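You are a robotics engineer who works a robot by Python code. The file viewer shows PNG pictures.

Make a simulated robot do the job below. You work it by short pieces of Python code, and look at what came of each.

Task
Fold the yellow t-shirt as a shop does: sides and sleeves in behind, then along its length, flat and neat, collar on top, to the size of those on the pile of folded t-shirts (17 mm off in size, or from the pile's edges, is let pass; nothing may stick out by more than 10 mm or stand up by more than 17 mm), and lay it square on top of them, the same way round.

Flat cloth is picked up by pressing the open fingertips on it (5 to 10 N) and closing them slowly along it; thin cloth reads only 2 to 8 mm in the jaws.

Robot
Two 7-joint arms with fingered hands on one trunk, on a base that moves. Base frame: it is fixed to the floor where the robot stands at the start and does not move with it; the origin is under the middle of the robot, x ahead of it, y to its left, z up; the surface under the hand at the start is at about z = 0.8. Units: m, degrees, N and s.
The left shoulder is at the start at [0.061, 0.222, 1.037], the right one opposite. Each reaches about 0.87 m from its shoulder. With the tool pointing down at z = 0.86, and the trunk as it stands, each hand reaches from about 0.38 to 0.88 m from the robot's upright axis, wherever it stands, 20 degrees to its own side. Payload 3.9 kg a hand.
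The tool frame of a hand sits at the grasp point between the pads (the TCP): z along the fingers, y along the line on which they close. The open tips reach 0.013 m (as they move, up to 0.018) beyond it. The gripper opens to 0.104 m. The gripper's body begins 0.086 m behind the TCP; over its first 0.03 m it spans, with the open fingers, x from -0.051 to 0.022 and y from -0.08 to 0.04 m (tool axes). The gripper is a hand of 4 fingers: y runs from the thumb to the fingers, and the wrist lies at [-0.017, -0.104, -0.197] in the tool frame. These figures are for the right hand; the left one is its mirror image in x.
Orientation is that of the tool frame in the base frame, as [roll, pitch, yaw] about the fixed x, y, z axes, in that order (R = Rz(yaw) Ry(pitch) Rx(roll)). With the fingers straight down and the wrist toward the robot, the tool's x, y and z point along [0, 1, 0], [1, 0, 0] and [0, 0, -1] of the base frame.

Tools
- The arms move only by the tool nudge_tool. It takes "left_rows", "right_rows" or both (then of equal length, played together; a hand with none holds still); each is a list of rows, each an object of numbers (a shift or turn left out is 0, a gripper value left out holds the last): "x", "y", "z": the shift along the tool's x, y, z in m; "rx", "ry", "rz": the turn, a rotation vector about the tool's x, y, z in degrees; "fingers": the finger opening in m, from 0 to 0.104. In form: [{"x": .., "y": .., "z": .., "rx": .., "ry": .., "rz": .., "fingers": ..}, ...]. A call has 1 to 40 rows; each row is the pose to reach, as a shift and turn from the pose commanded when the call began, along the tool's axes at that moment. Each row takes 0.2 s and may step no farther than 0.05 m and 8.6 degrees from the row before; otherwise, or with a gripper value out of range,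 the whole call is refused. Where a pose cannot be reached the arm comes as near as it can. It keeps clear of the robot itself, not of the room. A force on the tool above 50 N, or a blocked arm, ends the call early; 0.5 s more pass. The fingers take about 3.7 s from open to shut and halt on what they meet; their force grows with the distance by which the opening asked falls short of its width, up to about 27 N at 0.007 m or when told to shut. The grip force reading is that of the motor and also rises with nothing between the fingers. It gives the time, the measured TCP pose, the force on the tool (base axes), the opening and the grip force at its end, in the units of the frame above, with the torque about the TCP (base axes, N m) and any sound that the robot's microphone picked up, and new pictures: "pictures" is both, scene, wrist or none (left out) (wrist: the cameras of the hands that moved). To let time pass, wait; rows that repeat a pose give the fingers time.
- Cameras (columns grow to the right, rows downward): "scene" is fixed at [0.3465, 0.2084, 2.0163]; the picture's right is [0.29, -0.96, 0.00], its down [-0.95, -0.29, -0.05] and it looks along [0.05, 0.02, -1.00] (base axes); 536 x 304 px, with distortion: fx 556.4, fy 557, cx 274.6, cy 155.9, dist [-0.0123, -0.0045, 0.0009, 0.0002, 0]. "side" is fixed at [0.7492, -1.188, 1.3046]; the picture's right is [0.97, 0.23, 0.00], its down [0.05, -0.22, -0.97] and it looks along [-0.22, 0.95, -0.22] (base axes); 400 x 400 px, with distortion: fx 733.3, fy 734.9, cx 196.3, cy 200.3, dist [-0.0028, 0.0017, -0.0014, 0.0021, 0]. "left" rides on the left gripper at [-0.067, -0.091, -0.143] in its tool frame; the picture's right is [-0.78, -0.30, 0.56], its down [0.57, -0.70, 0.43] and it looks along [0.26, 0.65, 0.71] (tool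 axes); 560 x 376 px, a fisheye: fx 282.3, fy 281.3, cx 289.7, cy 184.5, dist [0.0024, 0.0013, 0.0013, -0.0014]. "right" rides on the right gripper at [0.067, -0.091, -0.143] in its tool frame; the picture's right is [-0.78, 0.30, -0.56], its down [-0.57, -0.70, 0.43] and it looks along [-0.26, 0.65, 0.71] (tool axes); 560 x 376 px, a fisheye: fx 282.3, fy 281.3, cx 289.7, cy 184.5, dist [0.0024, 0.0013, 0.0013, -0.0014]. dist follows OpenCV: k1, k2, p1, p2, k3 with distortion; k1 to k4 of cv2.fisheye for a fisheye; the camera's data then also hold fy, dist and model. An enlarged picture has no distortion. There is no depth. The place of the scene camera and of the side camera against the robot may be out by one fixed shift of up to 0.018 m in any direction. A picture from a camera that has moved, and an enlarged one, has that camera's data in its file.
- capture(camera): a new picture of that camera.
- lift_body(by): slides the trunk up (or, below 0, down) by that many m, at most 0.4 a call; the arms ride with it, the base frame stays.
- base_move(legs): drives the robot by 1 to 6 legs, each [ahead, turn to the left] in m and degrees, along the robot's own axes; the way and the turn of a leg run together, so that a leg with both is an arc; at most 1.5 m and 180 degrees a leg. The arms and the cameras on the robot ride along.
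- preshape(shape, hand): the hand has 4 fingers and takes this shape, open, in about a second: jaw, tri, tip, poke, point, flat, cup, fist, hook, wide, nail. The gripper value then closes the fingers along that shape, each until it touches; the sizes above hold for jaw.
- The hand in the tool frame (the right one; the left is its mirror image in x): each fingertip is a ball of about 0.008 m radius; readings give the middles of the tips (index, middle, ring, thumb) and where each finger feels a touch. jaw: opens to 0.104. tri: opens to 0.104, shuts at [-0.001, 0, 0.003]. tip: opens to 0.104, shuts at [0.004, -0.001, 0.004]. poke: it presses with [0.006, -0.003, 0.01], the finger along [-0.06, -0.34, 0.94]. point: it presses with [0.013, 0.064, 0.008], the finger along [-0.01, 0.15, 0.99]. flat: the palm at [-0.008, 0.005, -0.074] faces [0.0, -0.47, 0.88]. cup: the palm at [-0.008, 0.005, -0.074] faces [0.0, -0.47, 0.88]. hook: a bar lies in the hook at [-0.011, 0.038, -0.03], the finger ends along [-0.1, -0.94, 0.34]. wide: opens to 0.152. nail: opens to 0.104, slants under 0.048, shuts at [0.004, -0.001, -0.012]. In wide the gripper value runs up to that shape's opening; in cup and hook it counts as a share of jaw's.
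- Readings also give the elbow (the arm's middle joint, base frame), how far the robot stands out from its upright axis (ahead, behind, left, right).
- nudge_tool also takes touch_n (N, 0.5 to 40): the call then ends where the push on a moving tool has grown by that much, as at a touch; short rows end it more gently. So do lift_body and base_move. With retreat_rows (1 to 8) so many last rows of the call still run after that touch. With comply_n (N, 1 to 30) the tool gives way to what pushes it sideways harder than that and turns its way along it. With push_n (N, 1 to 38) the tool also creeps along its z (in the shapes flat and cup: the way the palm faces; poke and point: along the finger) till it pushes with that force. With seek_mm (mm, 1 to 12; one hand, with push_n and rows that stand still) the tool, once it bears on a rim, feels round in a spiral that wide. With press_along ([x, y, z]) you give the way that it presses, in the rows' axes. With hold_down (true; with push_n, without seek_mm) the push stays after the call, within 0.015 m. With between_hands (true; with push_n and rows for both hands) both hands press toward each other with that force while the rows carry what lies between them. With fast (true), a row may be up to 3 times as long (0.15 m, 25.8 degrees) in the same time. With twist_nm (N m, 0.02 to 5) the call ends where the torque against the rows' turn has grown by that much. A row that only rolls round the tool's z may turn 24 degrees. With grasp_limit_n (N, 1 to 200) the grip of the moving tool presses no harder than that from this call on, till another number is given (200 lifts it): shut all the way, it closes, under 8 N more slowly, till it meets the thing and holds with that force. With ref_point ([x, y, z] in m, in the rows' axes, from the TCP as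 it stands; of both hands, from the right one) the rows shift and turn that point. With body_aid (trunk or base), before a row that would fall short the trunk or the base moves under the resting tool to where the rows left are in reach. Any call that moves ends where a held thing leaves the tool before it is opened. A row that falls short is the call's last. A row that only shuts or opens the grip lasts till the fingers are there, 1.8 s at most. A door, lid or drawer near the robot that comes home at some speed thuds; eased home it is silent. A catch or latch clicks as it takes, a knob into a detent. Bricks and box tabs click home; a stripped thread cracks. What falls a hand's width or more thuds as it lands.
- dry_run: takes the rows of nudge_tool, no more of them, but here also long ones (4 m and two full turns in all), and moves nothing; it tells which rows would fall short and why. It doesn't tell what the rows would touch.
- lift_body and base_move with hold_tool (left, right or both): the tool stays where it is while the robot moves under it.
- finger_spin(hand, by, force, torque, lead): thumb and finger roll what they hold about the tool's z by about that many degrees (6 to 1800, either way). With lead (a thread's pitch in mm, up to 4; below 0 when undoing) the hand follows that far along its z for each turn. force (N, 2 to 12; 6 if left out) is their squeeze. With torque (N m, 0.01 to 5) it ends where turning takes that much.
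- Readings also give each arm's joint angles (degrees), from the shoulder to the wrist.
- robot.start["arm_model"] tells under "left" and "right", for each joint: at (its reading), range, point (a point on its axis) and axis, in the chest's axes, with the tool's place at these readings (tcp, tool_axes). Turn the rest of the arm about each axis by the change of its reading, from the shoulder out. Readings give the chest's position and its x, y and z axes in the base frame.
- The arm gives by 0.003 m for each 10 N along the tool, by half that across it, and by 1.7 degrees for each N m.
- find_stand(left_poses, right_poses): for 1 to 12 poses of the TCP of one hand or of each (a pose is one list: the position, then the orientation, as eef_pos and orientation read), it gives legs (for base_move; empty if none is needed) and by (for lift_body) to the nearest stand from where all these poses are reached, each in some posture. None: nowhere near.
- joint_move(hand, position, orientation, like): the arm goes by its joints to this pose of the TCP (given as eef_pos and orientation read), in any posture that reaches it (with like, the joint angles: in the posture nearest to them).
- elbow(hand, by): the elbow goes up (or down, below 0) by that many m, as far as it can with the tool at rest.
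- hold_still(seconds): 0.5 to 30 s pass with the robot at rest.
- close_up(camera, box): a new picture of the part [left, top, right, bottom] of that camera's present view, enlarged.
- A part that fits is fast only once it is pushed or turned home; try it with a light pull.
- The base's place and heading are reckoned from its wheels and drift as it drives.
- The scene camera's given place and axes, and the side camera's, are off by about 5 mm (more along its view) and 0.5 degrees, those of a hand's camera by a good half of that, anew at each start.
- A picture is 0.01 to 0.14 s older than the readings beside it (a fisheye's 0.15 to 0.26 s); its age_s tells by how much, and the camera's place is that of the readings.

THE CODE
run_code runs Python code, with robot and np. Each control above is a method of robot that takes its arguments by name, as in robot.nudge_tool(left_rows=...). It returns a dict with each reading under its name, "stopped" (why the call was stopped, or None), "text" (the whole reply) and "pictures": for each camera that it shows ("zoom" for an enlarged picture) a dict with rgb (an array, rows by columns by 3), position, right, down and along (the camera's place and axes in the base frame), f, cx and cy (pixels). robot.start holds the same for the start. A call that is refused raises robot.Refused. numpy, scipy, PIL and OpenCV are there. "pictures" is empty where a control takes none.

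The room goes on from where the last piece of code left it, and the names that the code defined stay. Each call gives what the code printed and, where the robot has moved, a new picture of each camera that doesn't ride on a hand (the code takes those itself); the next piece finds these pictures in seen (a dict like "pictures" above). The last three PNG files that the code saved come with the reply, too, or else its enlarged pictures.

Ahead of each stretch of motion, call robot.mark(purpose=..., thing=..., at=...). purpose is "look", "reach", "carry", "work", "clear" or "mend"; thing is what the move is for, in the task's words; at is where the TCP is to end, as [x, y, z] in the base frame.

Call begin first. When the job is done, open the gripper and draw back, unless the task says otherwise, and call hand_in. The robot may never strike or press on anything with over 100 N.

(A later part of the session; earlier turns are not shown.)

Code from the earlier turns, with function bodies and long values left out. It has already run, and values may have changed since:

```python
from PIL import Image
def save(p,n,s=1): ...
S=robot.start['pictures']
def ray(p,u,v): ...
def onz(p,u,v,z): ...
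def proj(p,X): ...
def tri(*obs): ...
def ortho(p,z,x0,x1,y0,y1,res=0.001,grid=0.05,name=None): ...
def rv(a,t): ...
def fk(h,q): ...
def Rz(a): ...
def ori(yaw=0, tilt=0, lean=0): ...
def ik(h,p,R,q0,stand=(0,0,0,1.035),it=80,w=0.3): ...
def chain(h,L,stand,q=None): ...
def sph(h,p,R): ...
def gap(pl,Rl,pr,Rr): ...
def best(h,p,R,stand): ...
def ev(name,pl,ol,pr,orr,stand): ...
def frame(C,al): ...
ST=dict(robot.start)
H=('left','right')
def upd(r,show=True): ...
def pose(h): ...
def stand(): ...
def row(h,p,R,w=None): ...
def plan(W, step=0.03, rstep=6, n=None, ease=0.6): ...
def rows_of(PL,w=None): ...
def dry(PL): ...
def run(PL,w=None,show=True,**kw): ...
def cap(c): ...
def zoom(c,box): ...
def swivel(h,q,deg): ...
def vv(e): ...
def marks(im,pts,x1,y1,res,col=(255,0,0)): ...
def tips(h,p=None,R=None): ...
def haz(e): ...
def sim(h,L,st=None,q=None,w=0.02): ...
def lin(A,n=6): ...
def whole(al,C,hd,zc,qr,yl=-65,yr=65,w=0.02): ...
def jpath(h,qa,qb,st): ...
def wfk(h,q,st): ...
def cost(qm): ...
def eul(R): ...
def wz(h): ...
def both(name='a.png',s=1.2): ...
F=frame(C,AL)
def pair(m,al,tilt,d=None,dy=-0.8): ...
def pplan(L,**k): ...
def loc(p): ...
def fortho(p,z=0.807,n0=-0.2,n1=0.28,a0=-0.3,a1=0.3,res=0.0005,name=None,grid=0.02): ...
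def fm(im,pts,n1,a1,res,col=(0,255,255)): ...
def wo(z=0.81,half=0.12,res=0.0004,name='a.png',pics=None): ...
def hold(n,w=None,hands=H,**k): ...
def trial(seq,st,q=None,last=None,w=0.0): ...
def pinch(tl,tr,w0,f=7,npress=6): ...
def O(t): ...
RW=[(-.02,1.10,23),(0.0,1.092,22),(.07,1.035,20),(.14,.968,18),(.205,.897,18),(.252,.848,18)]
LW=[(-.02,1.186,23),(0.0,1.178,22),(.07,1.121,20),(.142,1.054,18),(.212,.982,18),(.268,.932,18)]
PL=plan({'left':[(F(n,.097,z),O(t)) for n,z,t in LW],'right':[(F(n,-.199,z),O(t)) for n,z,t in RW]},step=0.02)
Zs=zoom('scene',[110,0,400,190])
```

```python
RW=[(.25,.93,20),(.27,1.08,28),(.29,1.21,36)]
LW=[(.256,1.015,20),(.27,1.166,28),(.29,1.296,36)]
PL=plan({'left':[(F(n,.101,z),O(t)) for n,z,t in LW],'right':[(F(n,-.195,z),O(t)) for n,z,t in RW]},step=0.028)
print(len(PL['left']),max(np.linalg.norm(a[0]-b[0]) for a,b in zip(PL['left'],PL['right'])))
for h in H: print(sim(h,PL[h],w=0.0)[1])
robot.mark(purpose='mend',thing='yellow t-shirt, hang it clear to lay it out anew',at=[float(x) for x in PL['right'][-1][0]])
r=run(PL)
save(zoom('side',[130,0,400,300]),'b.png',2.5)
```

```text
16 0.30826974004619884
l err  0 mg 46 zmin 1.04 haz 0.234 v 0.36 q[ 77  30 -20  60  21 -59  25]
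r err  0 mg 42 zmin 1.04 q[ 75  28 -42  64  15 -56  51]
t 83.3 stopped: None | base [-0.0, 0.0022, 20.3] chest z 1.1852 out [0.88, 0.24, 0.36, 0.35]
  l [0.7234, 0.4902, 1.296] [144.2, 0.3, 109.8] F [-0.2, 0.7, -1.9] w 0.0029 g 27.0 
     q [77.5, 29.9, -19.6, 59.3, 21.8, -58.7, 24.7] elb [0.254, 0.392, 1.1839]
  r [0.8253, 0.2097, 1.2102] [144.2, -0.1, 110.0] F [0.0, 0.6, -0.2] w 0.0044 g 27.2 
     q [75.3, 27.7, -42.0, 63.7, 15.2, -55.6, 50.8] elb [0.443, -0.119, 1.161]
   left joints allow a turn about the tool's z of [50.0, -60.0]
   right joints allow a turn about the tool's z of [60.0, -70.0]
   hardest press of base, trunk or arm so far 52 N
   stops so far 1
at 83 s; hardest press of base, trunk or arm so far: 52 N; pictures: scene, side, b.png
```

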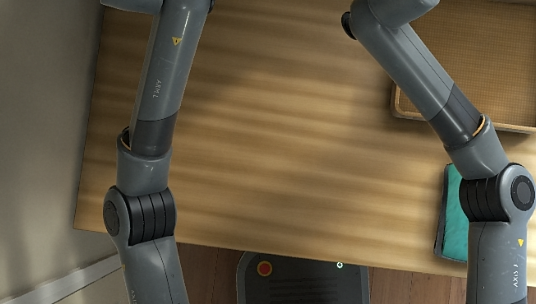

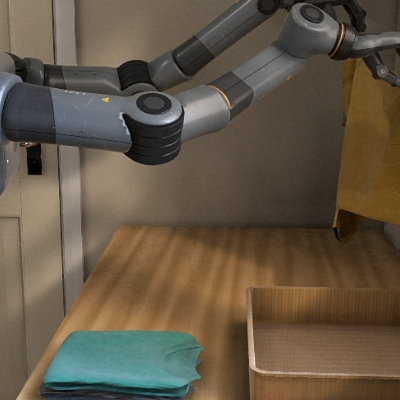

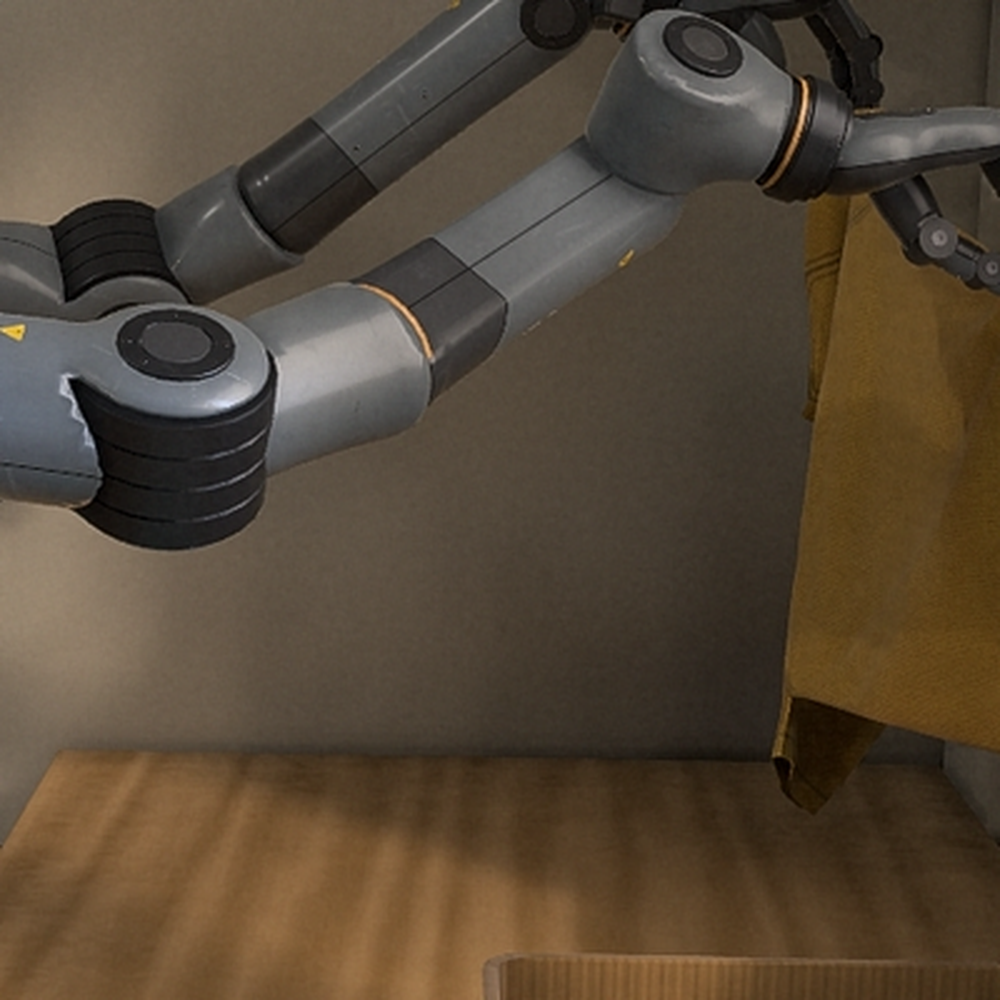

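```python
save(cap('left'),'a.png',2);save(cap('right'),'b.png',2)
save(zoom('side',[280,130,400,270]),'c.png',2)
```

```text
at 85 s; hardest press of base, trunk or arm so far: 52 N; pictures: a.png, b.png, c.png
```

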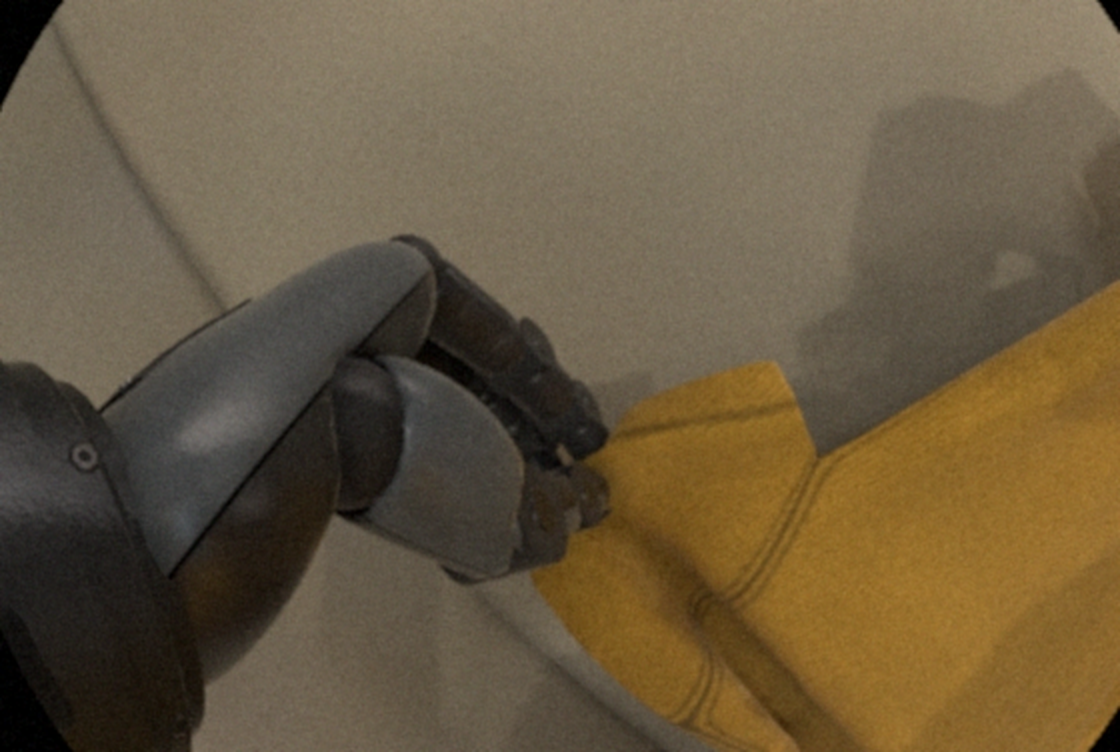

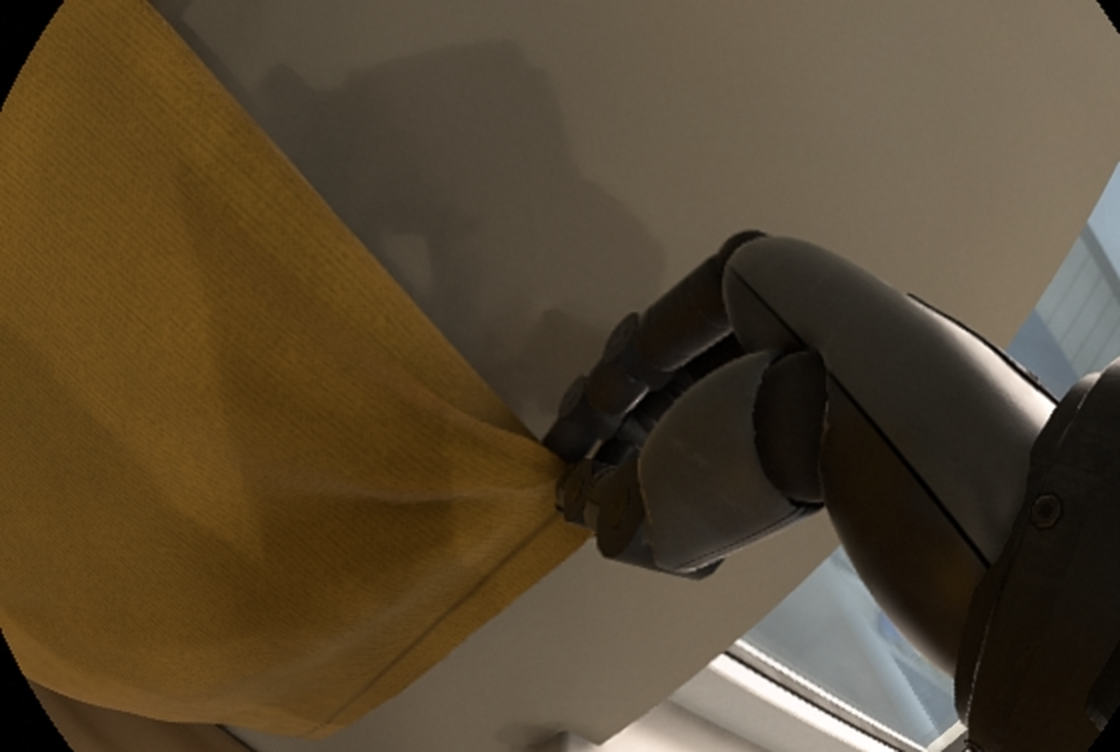

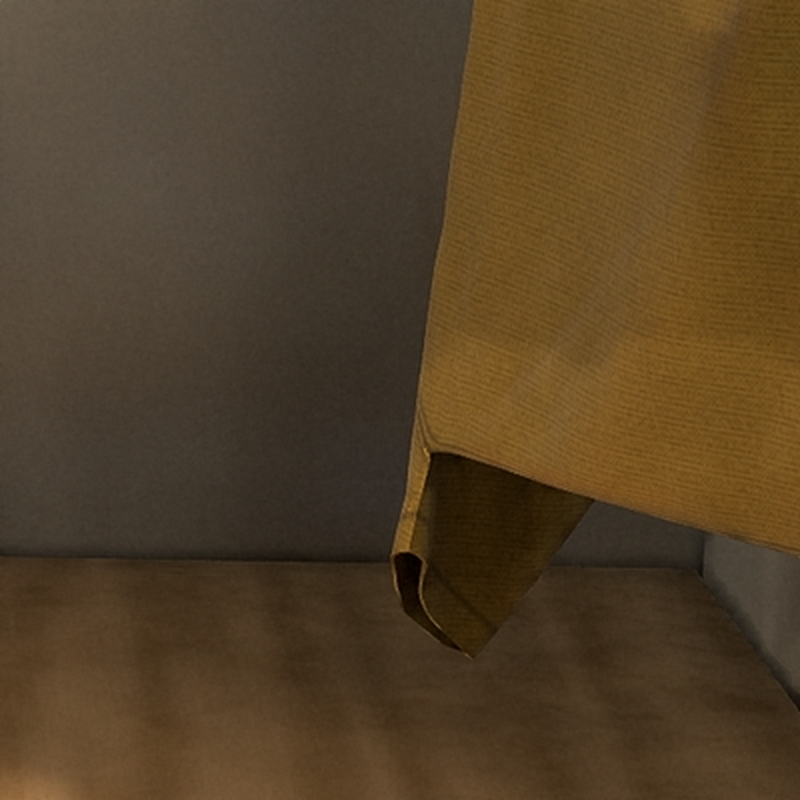

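```python
D=0.307
nd=Rz(25)@[1,0,0]; mend=np.array([0.361,0.228,0])
def TP(s,z,t): return (mend+nd*s+[0,0,z],25,t,0.307,0)
PL=pplan([TP(0.425,1.285,42)],step=0.02)
print(max(np.linalg.norm(a[0]-b[0]) for a,b in zip(PL['left'],PL['right'])))
seq=[('a',*pair(*TP(.425,1.285,42))),('b',*pair(*TP(.21,1.06,28))),('c',*pair(*TP(0,.845,22)))]
trial(seq,stand())
r=run(PL)
save(zoom('side',[130,0,400,300]),'b.png',2.5); save(cap('left'),'a.png',1.5)
```

```text
0.3089832694072009
a l err  0 mg 54 zmin 1.14 haz 0.243 v 0.40 q[ 66  35 -16  72  15 -57  29] | r err  0 mg 46 zmin 1.17 q[ 85  23 -43  55  16 -50  49] gap 0.119
b l err  0 mg 18 zmin 0.97 haz 0.088 v 0.42 q[ 17  37 -12 126   7 -74  38] | r err  0 mg 29 zmin 1.03 q[ 44  36 -45 115   4 -77  61] gap 0.119
c l err  0 mg  4 zmin 0.94 haz 0.095 v 0.41 q[-38  29 -22 138 -28 -43  47] | r err  0 mg 13 zmin 0.97 q[  8  46 -66 130 -33 -71  80] gap 0.119
t 87.1 stopped: None | base [-0.0, 0.0022, 20.3] chest z 1.1848 out [0.88, 0.24, 0.4, 0.31]
  l [0.6817, 0.5467, 1.2851] [138.0, 0.1, 115.1] F [-0.3, 0.8, -1.8] w 0.0026 g 26.8 
     q [66.1, 36.4, -17.2, 72.3, 15.7, -56.2, 30.3] elb [0.218, 0.4298, 1.1412]
  r [0.8109, 0.2689, 1.2856] [137.9, -0.3, 115.0] F [0.1, 0.4, -0.9] w 0.0044 g 26.5 
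     q [85.2, 22.7, -44.0, 54.7, 16.3, -49.6, 50.4] elb [0.436, -0.0788, 1.202]
   left joints allow a turn about the tool's z of [70.0, -80.0]
   right joints allow a turn about the tool's z of [50.0, -50.0]
   hardest press of base, trunk or arm so far 52 N
   stops so far 1
at 88 s; hardest press of base, trunk or arm so far: 52 N; pictures: scene, side, b.png, a.png
```

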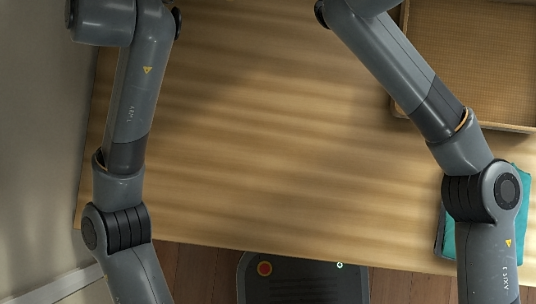

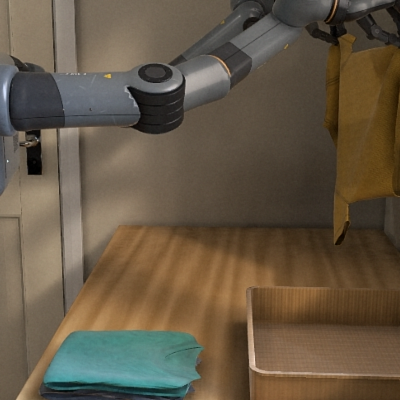

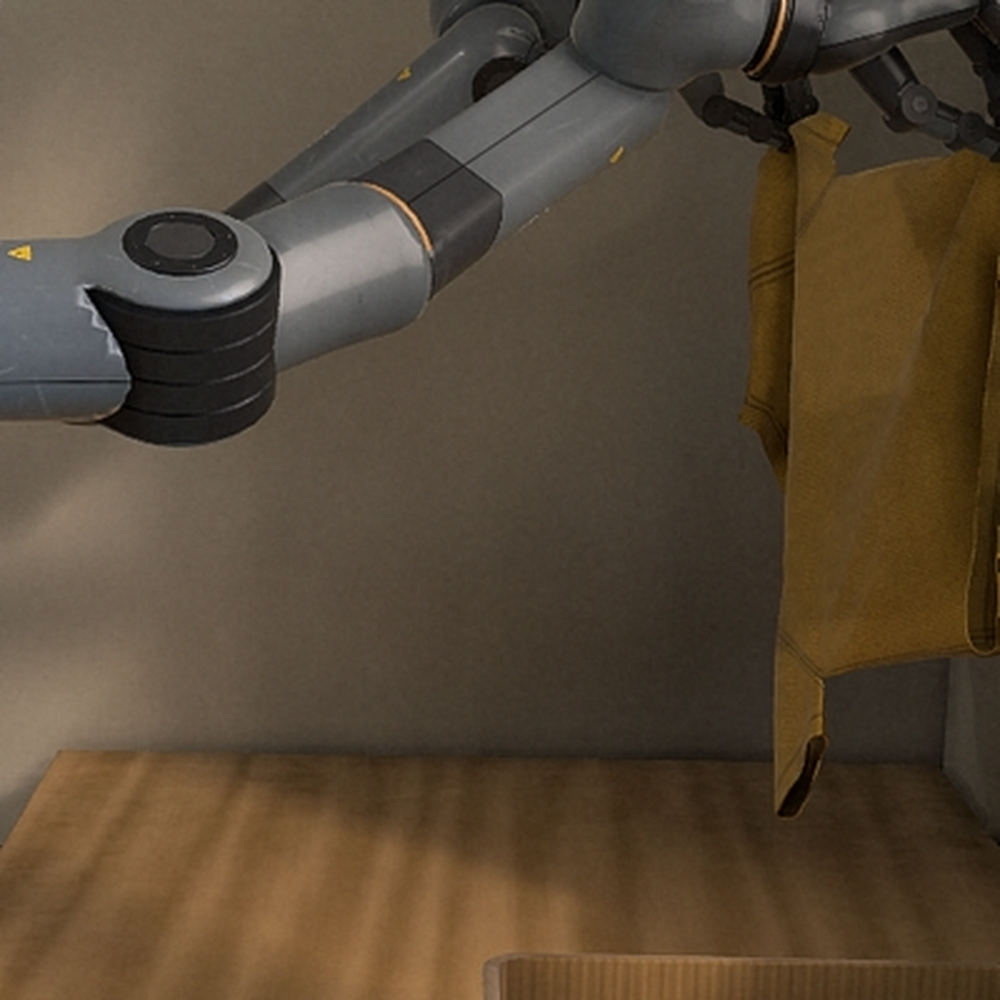

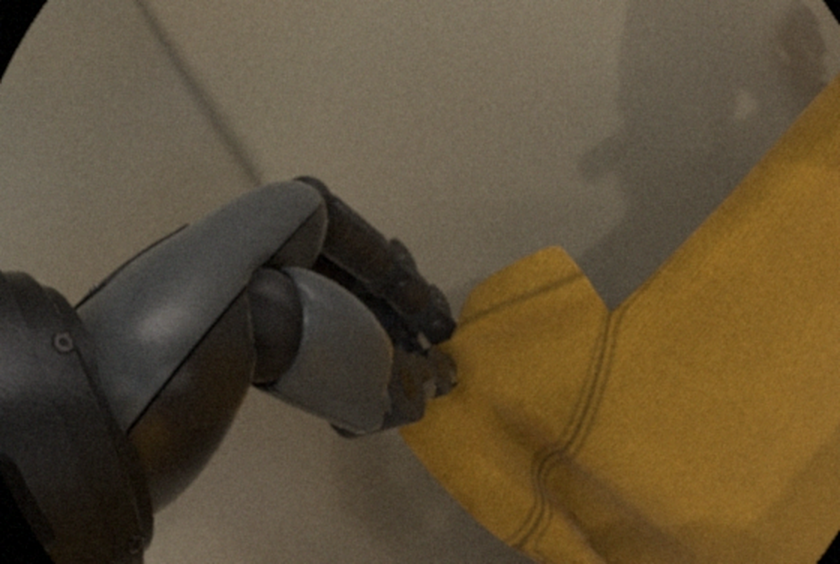

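```python
L=[TP(.42,1.262,41),TP(.37,1.215,38),TP(.21,1.063,28),TP(.08,.932,23),TP(0.0,.845,22)]
PL=pplan(L,step=0.024)
for h in H: print(sim(h,PL[h],w=0.0)[1])
robot.mark(purpose='mend',thing='yellow t-shirt, lay it flat and face up',at=[float(x) for x in PL['right'][-1][0]])
r=run(PL)
save(zoom('side',[130,170,400,330]),'b.png',2.5)
Zs=zoom('scene',[100,0,400,200]); fortho(Zs,0.807,n0=-0.24,name='a.png')
```

```text
l err  0 mg  3 zmin 0.95 haz 0.078 v 0.42 q[-38  31 -23 138 -29 -43  49]
r err  0 mg 12 zmin 0.97 q[  9  47 -67 130 -33 -72  81]
t 94.3 stopped: None | base [-0.0, 0.0022, 20.3] chest z 1.1856 out [0.47, 0.24, 0.41, 0.48]
  l [0.2955, 0.3696, 0.8438] [157.7, -0.4, 115.2] F [0.3, 0.5, -1.1] w 0.0026 g 27.0 
     q [-38.5, 29.4, -21.7, 137.2, -28.8, -42.0, 47.9] elb [-0.2101, 0.2859, 0.9748]
  r [0.4264, 0.0876, 0.8442] [157.7, 0.4, 114.9] F [0.3, 0.5, -0.7] w 0.0044 g 26.6 
     q [9.4, 46.7, -67.2, 129.7, -33.2, -72.3, 81.1] elb [0.2631, -0.3429, 0.9731]
   left joints allow a turn about the tool's z of [70.0, -40.0]
   right joints allow a turn about the tool's z of [90.0, -110.0]
   hardest press of base, trunk or arm so far 52 N
   stops so far 1
at 95 s; hardest press of base, trunk or arm so far: 52 N; pictures: scene, side, b.png, a.png
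```

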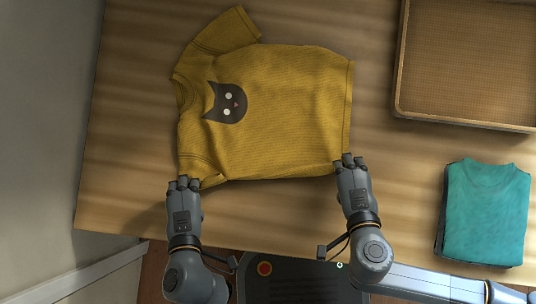

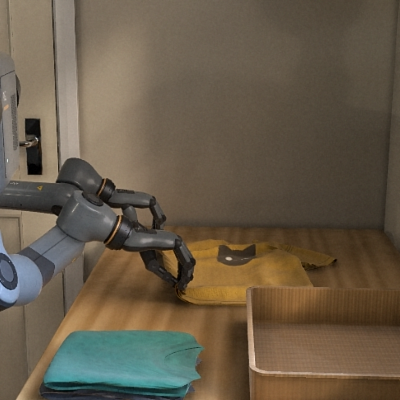

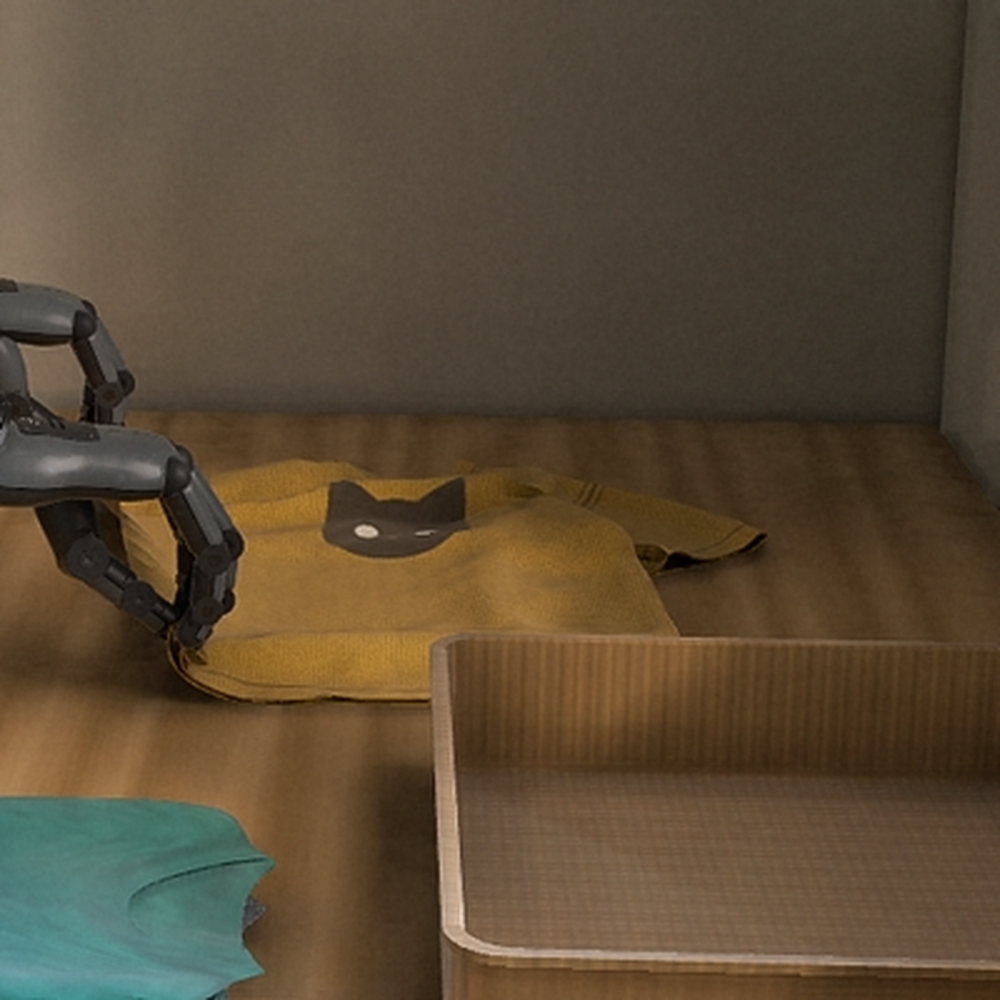

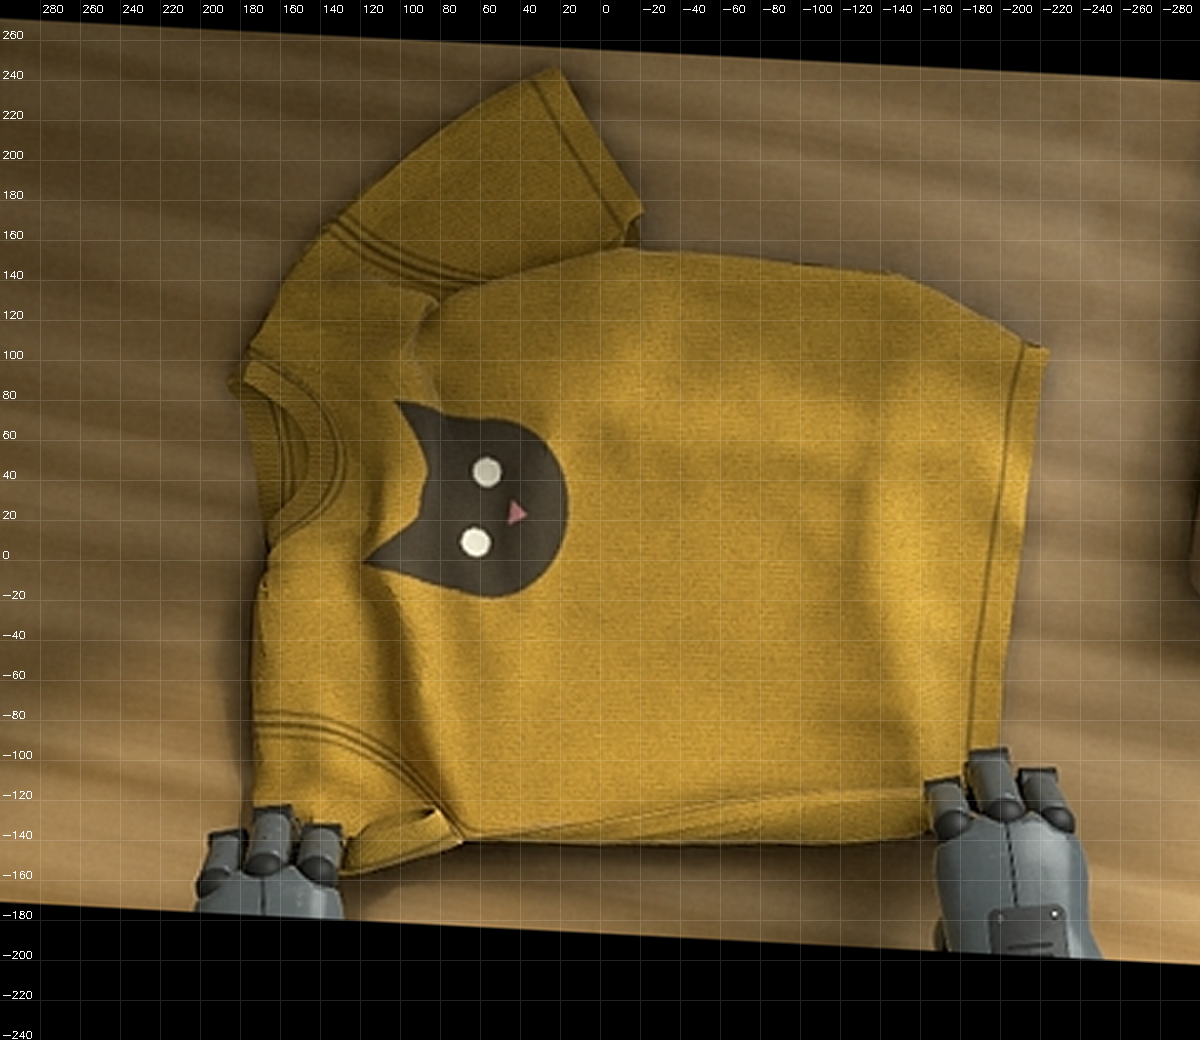

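```python
save(zoom('scene',[285,25,385,125]),'a.png',2);save(zoom('right',[130,0,400,230]),'b.png',2)
save(zoom('side',[170,225,345,315]),'c.png',3)
```

```text
at 95 s; hardest press of base, trunk or arm so far: 52 N; pictures: a.png, b.png, c.png
```

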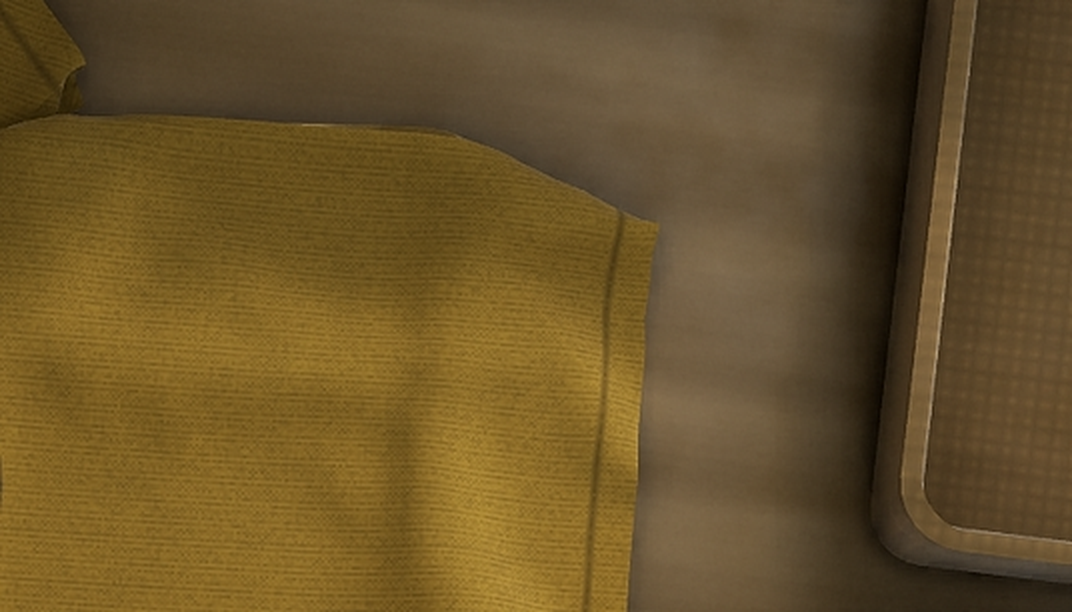

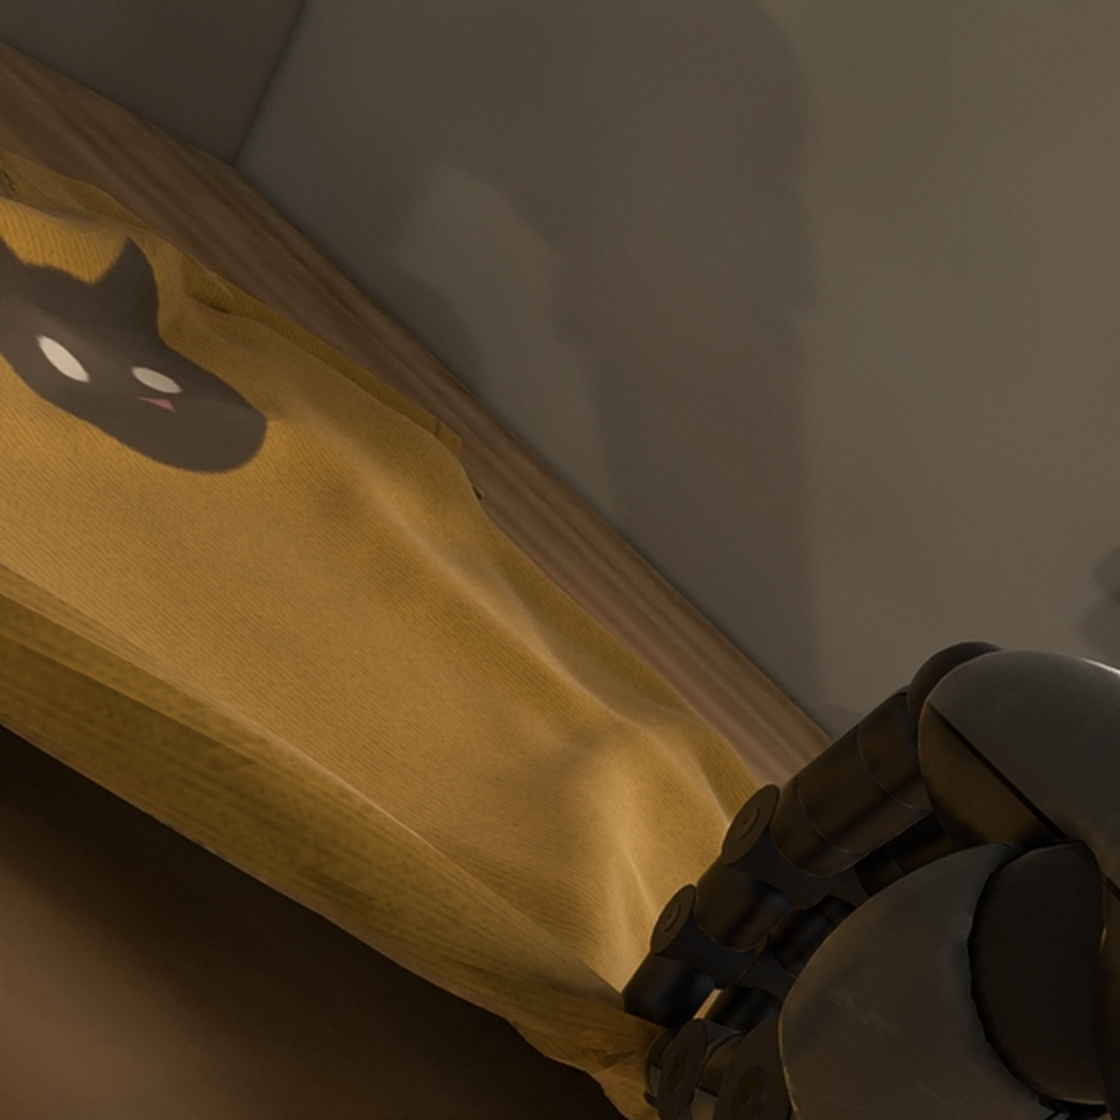

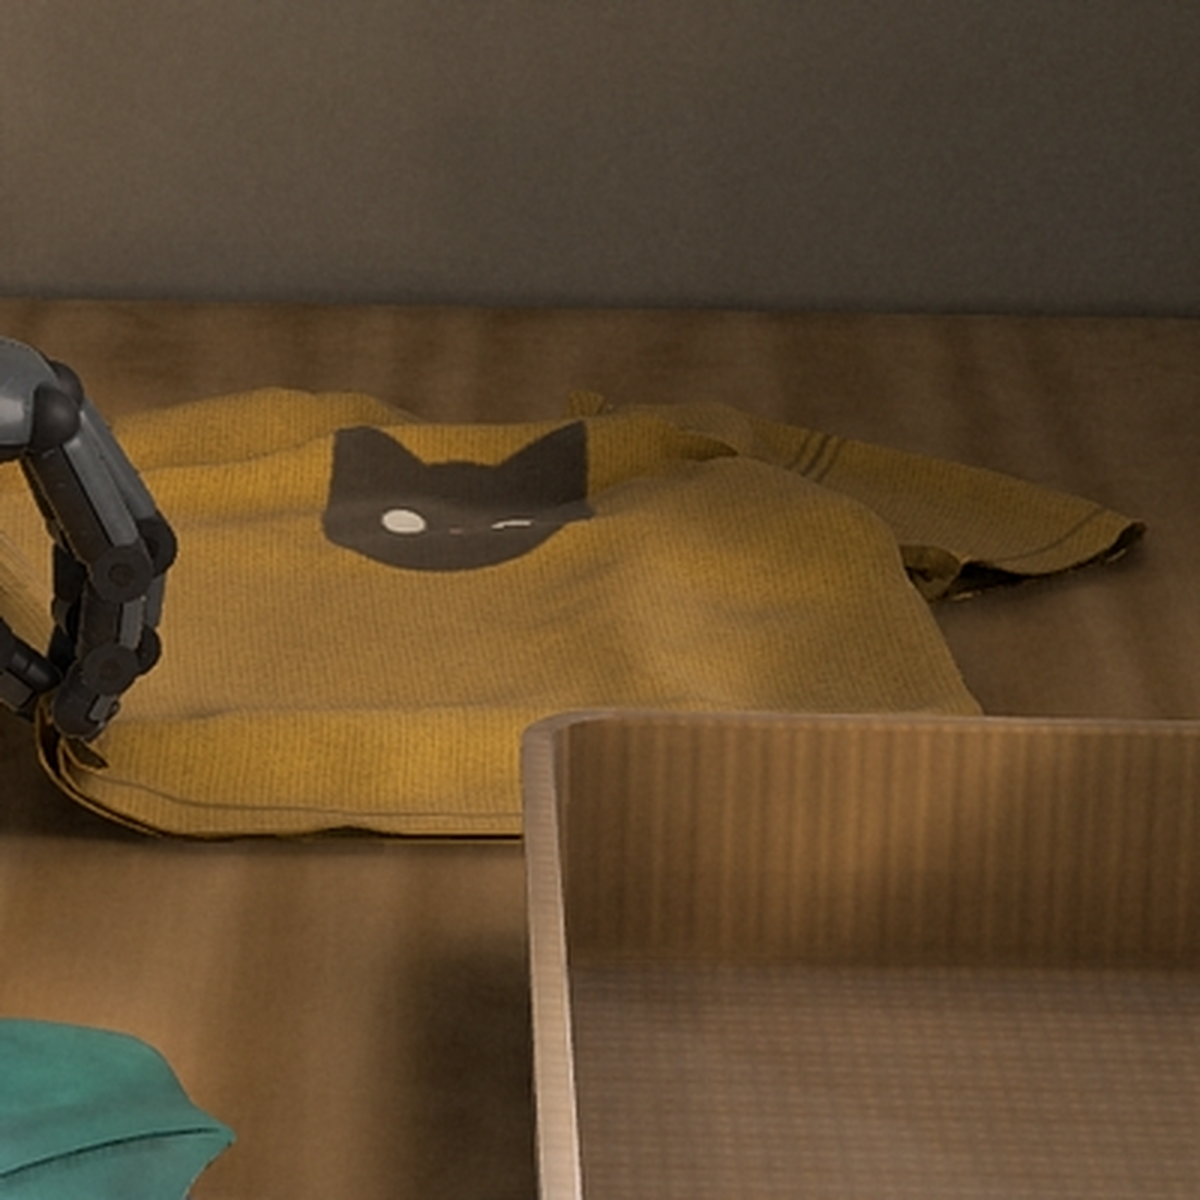

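```python
pr,Rr=pose('right'); print(loc(pr),loc(pose('left')[0]))
for tl in (22,10,0):
    print(sim('right',lin([pose('right'),(F(-0.185,-0.2,0.84),ori(22,tl))]),w=0.0)[1])
pl,Rl=pose('left')
robot.mark(purpose='reach',thing='yellow t-shirt, far shoulder',at=[float(x) for x in F(0.132,0.126,0.816)])
PL=plan({'left':[(pl+[-0.002,0,0.004],Rl)]},n=3)
P2=plan({'left':[(pl+[-0.004,0,0.045],ori(24,15)),(F(-0.04,0.135,0.915),ori(18,6)),(F(0.132,0.126,0.86),ori(10,0))]},step=0.028)
PL['left']+=P2['left']
print(sim('left',PL['left'],w=0.0)[1])
r=run(PL,w=[0.015,0.025,0.036]+[0.036]*len(P2['left']),pictures='wrist')
n,a=loc(pose('left')[0]); im=fortho(r['pictures']['left'],0.808,n-.12,n+.12,a-.14,a+.1,0.0003); Image.fromarray(fm(im,tips('left'),n+.12,a+.1,0.0003)).save('b.png')
Zs=zoom('scene',[100,0,400,220]); fortho(Zs,0.807,n0=-0.24,name='a.png')
```

```text
[-0.126  -0.1748] [-0.1526  0.1349]
r err  0 mg  8 zmin 0.98 q[  0  53 -70 136 -43 -74  86]
r err  0 mg  4 zmin 0.98 q[  4  51 -66 140 -24 -81  78]
r err  0 mg  2 zmin 0.98 q[  8  49 -61 142  -7 -87  72]
l err 43 mg  0 zmin 0.96 haz 0.075 v 0.42 q[ 33  34 -25  86  32 -66  19]
t 96.7 stopped: None | base [-0.0001, 0.0022, 20.3] chest z 1.1852 out [0.47, 0.24, 0.56, 0.48]
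  l [0.293, 0.3702, 0.8731] [161.9, 0.1, 114.3] F [-0.2, 0.8, -0.9] w 0.0361 g 0.0 
     q [-29.3, 67.7, -26.0, 143.7, -22.2, -54.0, 80.1] elb [-0.1769, 0.4469, 1.0769]
  r [0.4263, 0.0875, 0.8446] [157.7, 0.4, 114.9] F [0.2, -0.1, -0.2] w 0.0044 g 27.0 
     q [9.4, 46.7, -67.1, 129.8, -33.1, -72.4, 81.0] elb [0.2629, -0.3429, 0.972]
   left hand out of reach, approached as far as the arm can row 6 (row 6: joint 4 at its end (1 is at the shoulder); short by 0.015 m and 3.0 degrees)
   left joints allow a turn about the tool's z of [70.0, -100.0]
   hardest press of base, trunk or arm so far 52 N
   stops so far 1
at 97 s; hardest press of base, trunk or arm so far: 52 N; pictures: scene, side, b.png, a.png
```

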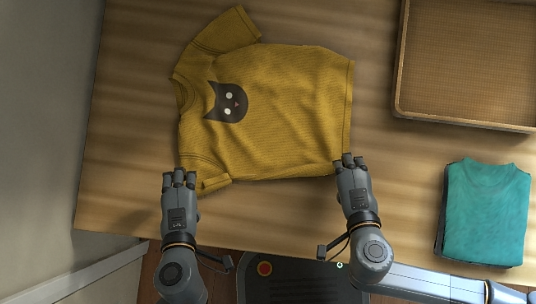

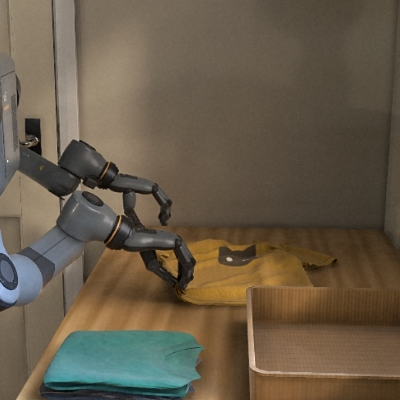

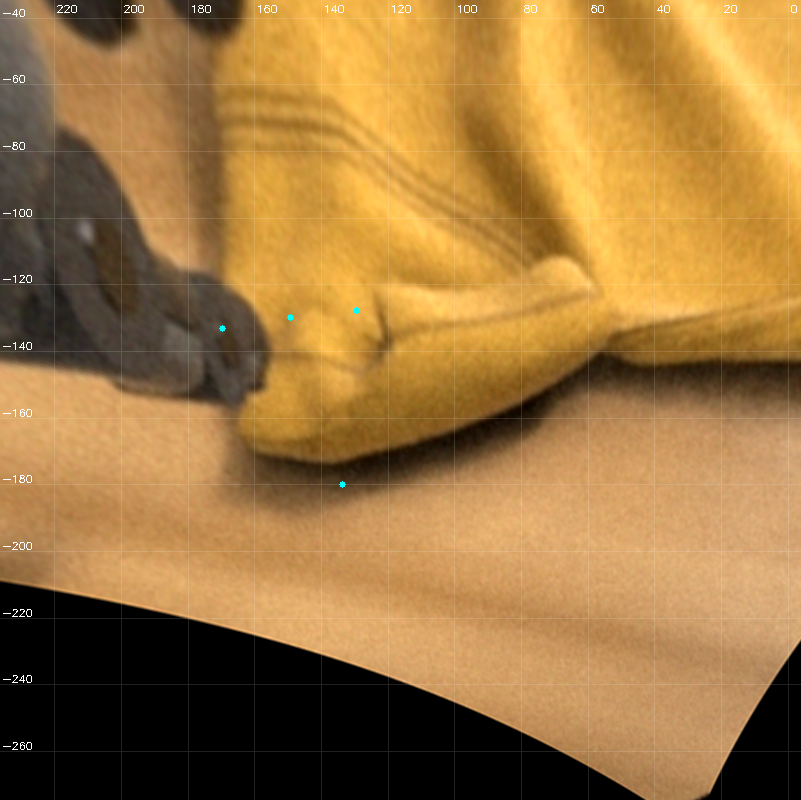

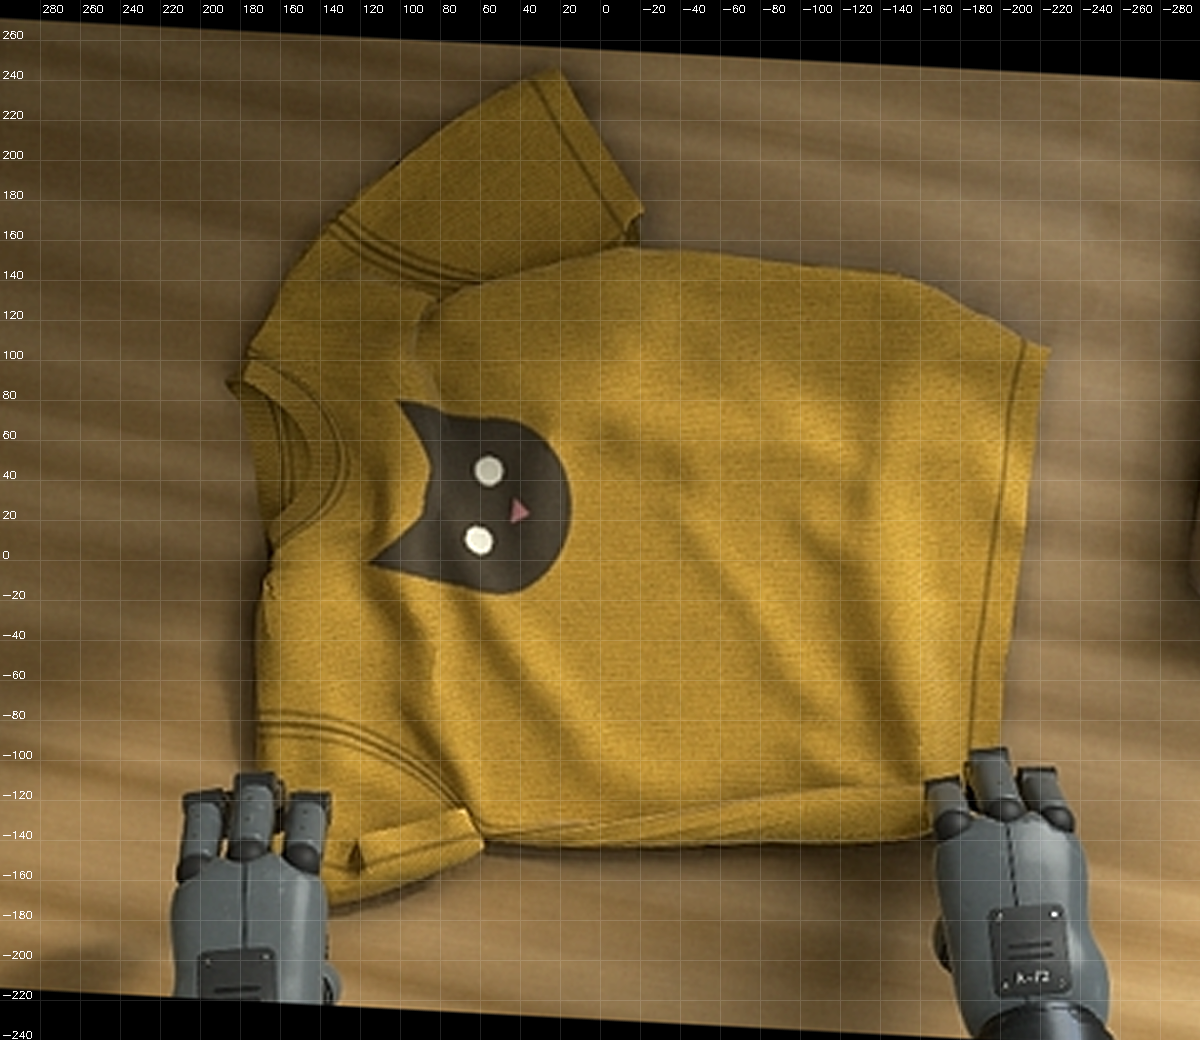

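```python
for q,e in swivel('left',ST['left_joint angles'],36)[::3]: print(np.round(q),e,'v',round(vv(e),3))
print(r['text'])
save(zoom('side',[0,100,130,230]),'a.png',2)
o,d=ray(S['side'],27,143); print([o+d*t for t in (1.8,1.85,1.9,1.95)],[vv(o+d*t) for t in (1.8,1.85,1.9,1.95)])
```

```text
[-30.  66. -25. 144. -22. -54.  78.] [-0.0172  0.4766  1.0703] v 0.472
[-31.  60. -24. 144. -21. -53.  72.] [-0.0328  0.4607  1.05  ] v 0.46
[-33.  54. -23. 144. -20. -53.  65.] [-0.0469  0.4422  1.0308] v 0.444
[-34.  48. -22. 144. -20. -53.  59.] [-0.0594  0.4212  1.0129] v 0.425
[-35.  42. -21. 144. -19. -53.  52.] [-0.0702  0.3981  0.9966] v 0.404
[-35.  36. -20. 144. -18. -53.  45.] [-0.0791  0.3732  0.982 ] v 0.381
[-36.  30. -20. 144. -17. -53.  39.] [-0.0861  0.3466  0.9694] v 0.356
[-36.  24. -19. 144. -16. -53.  32.] [-0.091   0.3187  0.9589] v 0.33
[-37.  18. -19. 145. -15. -53.  26.] [-0.0938  0.2898  0.9505] v 0.302
[-37.  12. -18. 145. -14. -53.  19.] [-0.0945  0.2602  0.9444] v 0.273
[-38.   6. -18. 145. -13. -54.  13.] [-0.093   0.2301  0.9407] v 0.243
[-38.  -0. -17. 145. -12. -54.   6.] [-0.0895  0.2     0.9394] v 0.213
time_s: 96.7
left_eef_pos: [0.293, 0.3702, 0.8731]
left_orientation: [161.9, 0.1, 114.3]
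left_force: [-0.2, 0.8, -0.9]
left_ft_torque: [-0.07, -0.14, -0.09]
left_width: 0.0361
left_grasp_force: 0.0
left_shape: jaw
left_fingertips: [[-0.0087, 0.0264, 0.0045], [0.0111, 0.0257, 0.0044], [0.0317, 0.0255, -0.0004], [-0.0008, -0.0275, 0.0029]]
left_joint angles: [-29.3, 67.7, -26.0, 143.7, -22.2, -54.0, 80.1]
left_elbow: [-0.1769, 0.4469, 1.0769]
left hand out of reach, approached as far as the arm can: row 6 (row 6: joint 4 at its end (1 is at the shoulder); short by 0.015 m and 3.0 degrees)
right_eef_pos: [0.4263, 0.0875, 0.8446]
right_orientation: [157.7, 0.4, 114.9]
right_force: [0.2, -0.1, -0.2]
right_ft_torque: [0.02, 0.01, 0.02]
right_width: 0.0044
right_grasp_force: 27.0
right_shape: jaw
right_fingertips: [[0.0074, 0.0091, 0.0038], [-0.0111, 0.0124, 0.0046], [-0.0305, 0.005, 0.0004], [-0.002, -0.0019, 0.0003]]
right_joint angles: [9.4, 46.7, -67.1, 129.8, -33.1, -72.4, 81.0]
right_elbow: [0.2629, -0.3429, 0.972]
left joints allow a turn about the tool's z of: [70.0, -100.0]
trunk travel left (down, up): [-0.638, 0.302]
robot x, y, heading: [-0.0001, 0.0022, 20.3]
stands out: [0.47, 0.24, 0.56, 0.48]
chest position: [-0.0, -0.0001, 1.1852]
chest axes: [[0.9381, 0.3462, 0.0003], [-0.3462, 0.9381, 0.0], [-0.0003, -0.0001, 1.0]]
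hardest press of base, trunk or arm so far: 52 N
stops so far: 1
[array([-0.0363,  0.4112,  1.0486]), array([-0.0581,  0.4556,  1.0415]), array([-0.0799,  0.5001,  1.0344]), array([-0.1017,  0.5445,  1.0273])] [np.float64(0.4113663193112968), np.float64(0.45891929484772154), np.float64(0.5064722703841463), np.float64(0.5540252459205712)]
at 97 s; hardest press of base, trunk or arm so far: 52 N; pictures: a.png
```

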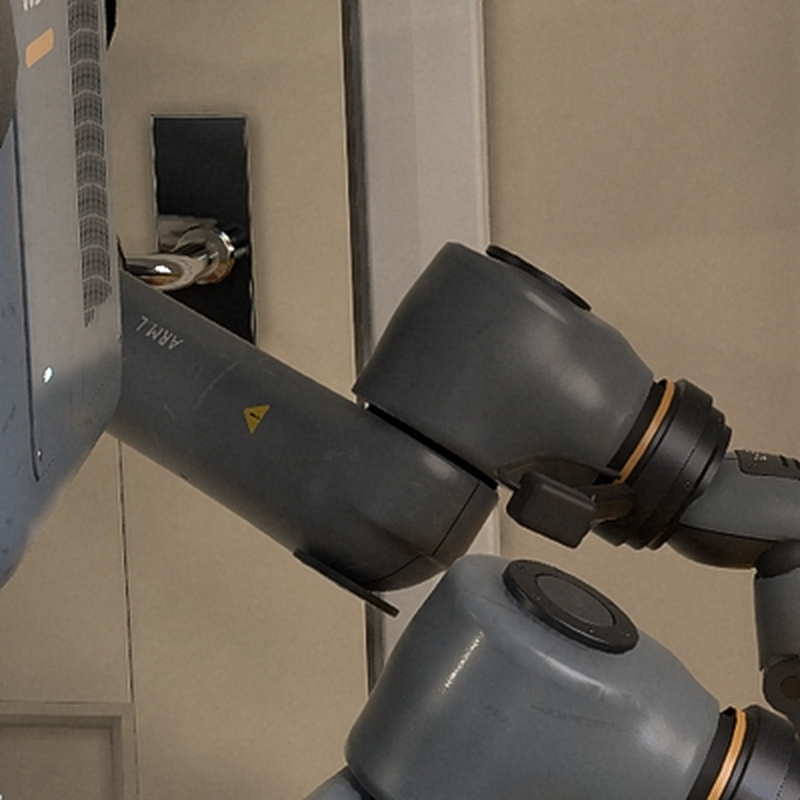

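```python
def check(PL,st=None):
    ok=True
    for h,L in PL.items():
        q=np.array(ST[h+'_joint angles'],float);E=0;M=999;Hz=9;Z=9;V=-9
        for p,R in L:
            q,e,mg,P=ik(h,p,R,q,st or stand(),it=16,w=0.0);E=max(E,e);M=min(M,mg);Z=min(Z,P[3][2])
            if h=='left':Hz=min(Hz,haz(P[3]));V=max(V,vv(P[3]),vv(P[5])+0.02)
        print(h,'err %.3f mg %.0f zmin %.2f haz %.3f v %.2f'%(E,M,Z,Hz,V),np.round(q))
        ok&=E<0.003 and M>1.5 and Hz>0.065 and V<0.52 and Z>0.88
    if len(PL)==2: g=min(gap(*a,*b) for a,b in zip(PL['left'],PL['right']))
    elif 'left' in PL: g=min(gap(*a,*pose('right')) for a in PL['left'])
    else: g=min(gap(*pose('left'),*a) for a in PL['right'])
    print('gap %.3f'%g,'ok',ok and g>0.0); return ok and g>0.0
robot.mark(purpose='mend',thing='left elbow, clear of the door',at=[float(x) for x in ST['left_eef_pos']])
r=upd(robot.elbow(hand='left',by=-0.11))
robot.mark(purpose='reach',thing='yellow t-shirt, far shoulder',at=[float(x) for x in F(0.132,0.126,0.816)])
PL=plan({'left':[(F(-0.09,0.135,0.885),ori(21,13)),(F(0.03,0.13,0.895),ori(15,5)),(F(0.132,0.126,0.86),ori(10,0))]},step=0.028)
if check(PL):
    r=run(PL,pictures='wrist')
    n,a=loc(pose('left')[0]); im=fortho(r['pictures']['left'],0.808,n-.12,n+.12,a-.14,a+.1,0.0003); Image.fromarray(fm(im,tips('left'),n+.12,a+.1,0.0003)).save('b.png')
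    save(r['pictures']['left'],'a.png',2)
```

```text
t 97.7 stopped: None | base [-0.0, 0.0022, 20.3] chest z 1.1845 out [0.47, 0.24, 0.53, 0.48]
  l [0.2928, 0.3701, 0.873] [161.9, 0.2, 114.2] F [-0.5, 0.7, -0.9] w 0.0361 g 0.1 
     q [-32.0, 57.8, -23.2, 143.9, -20.7, -53.2, 69.2] elb [-0.193, 0.4129, 1.0431]
  r [0.4262, 0.0875, 0.8444] [157.7, 0.4, 114.9] F [0.2, 0.0, -0.4] w 0.0044 g 27.2 
     q [9.4, 46.7, -67.1, 129.9, -33.1, -72.4, 80.9] elb [0.2641, -0.343, 0.9721]
   left hand out of reach, approached as far as the arm can row 1
   hardest press of base, trunk or arm so far 52 N
   stops so far 1
left err 0.000 mg 1 zmin 1.04 haz 0.004 v 0.49 [ 39.  47. -42.  88.  42. -58.  31.]
gap 0.132 ok False
at 98 s; hardest press of base, trunk or arm so far: 52 N; pictures: scene, side
```

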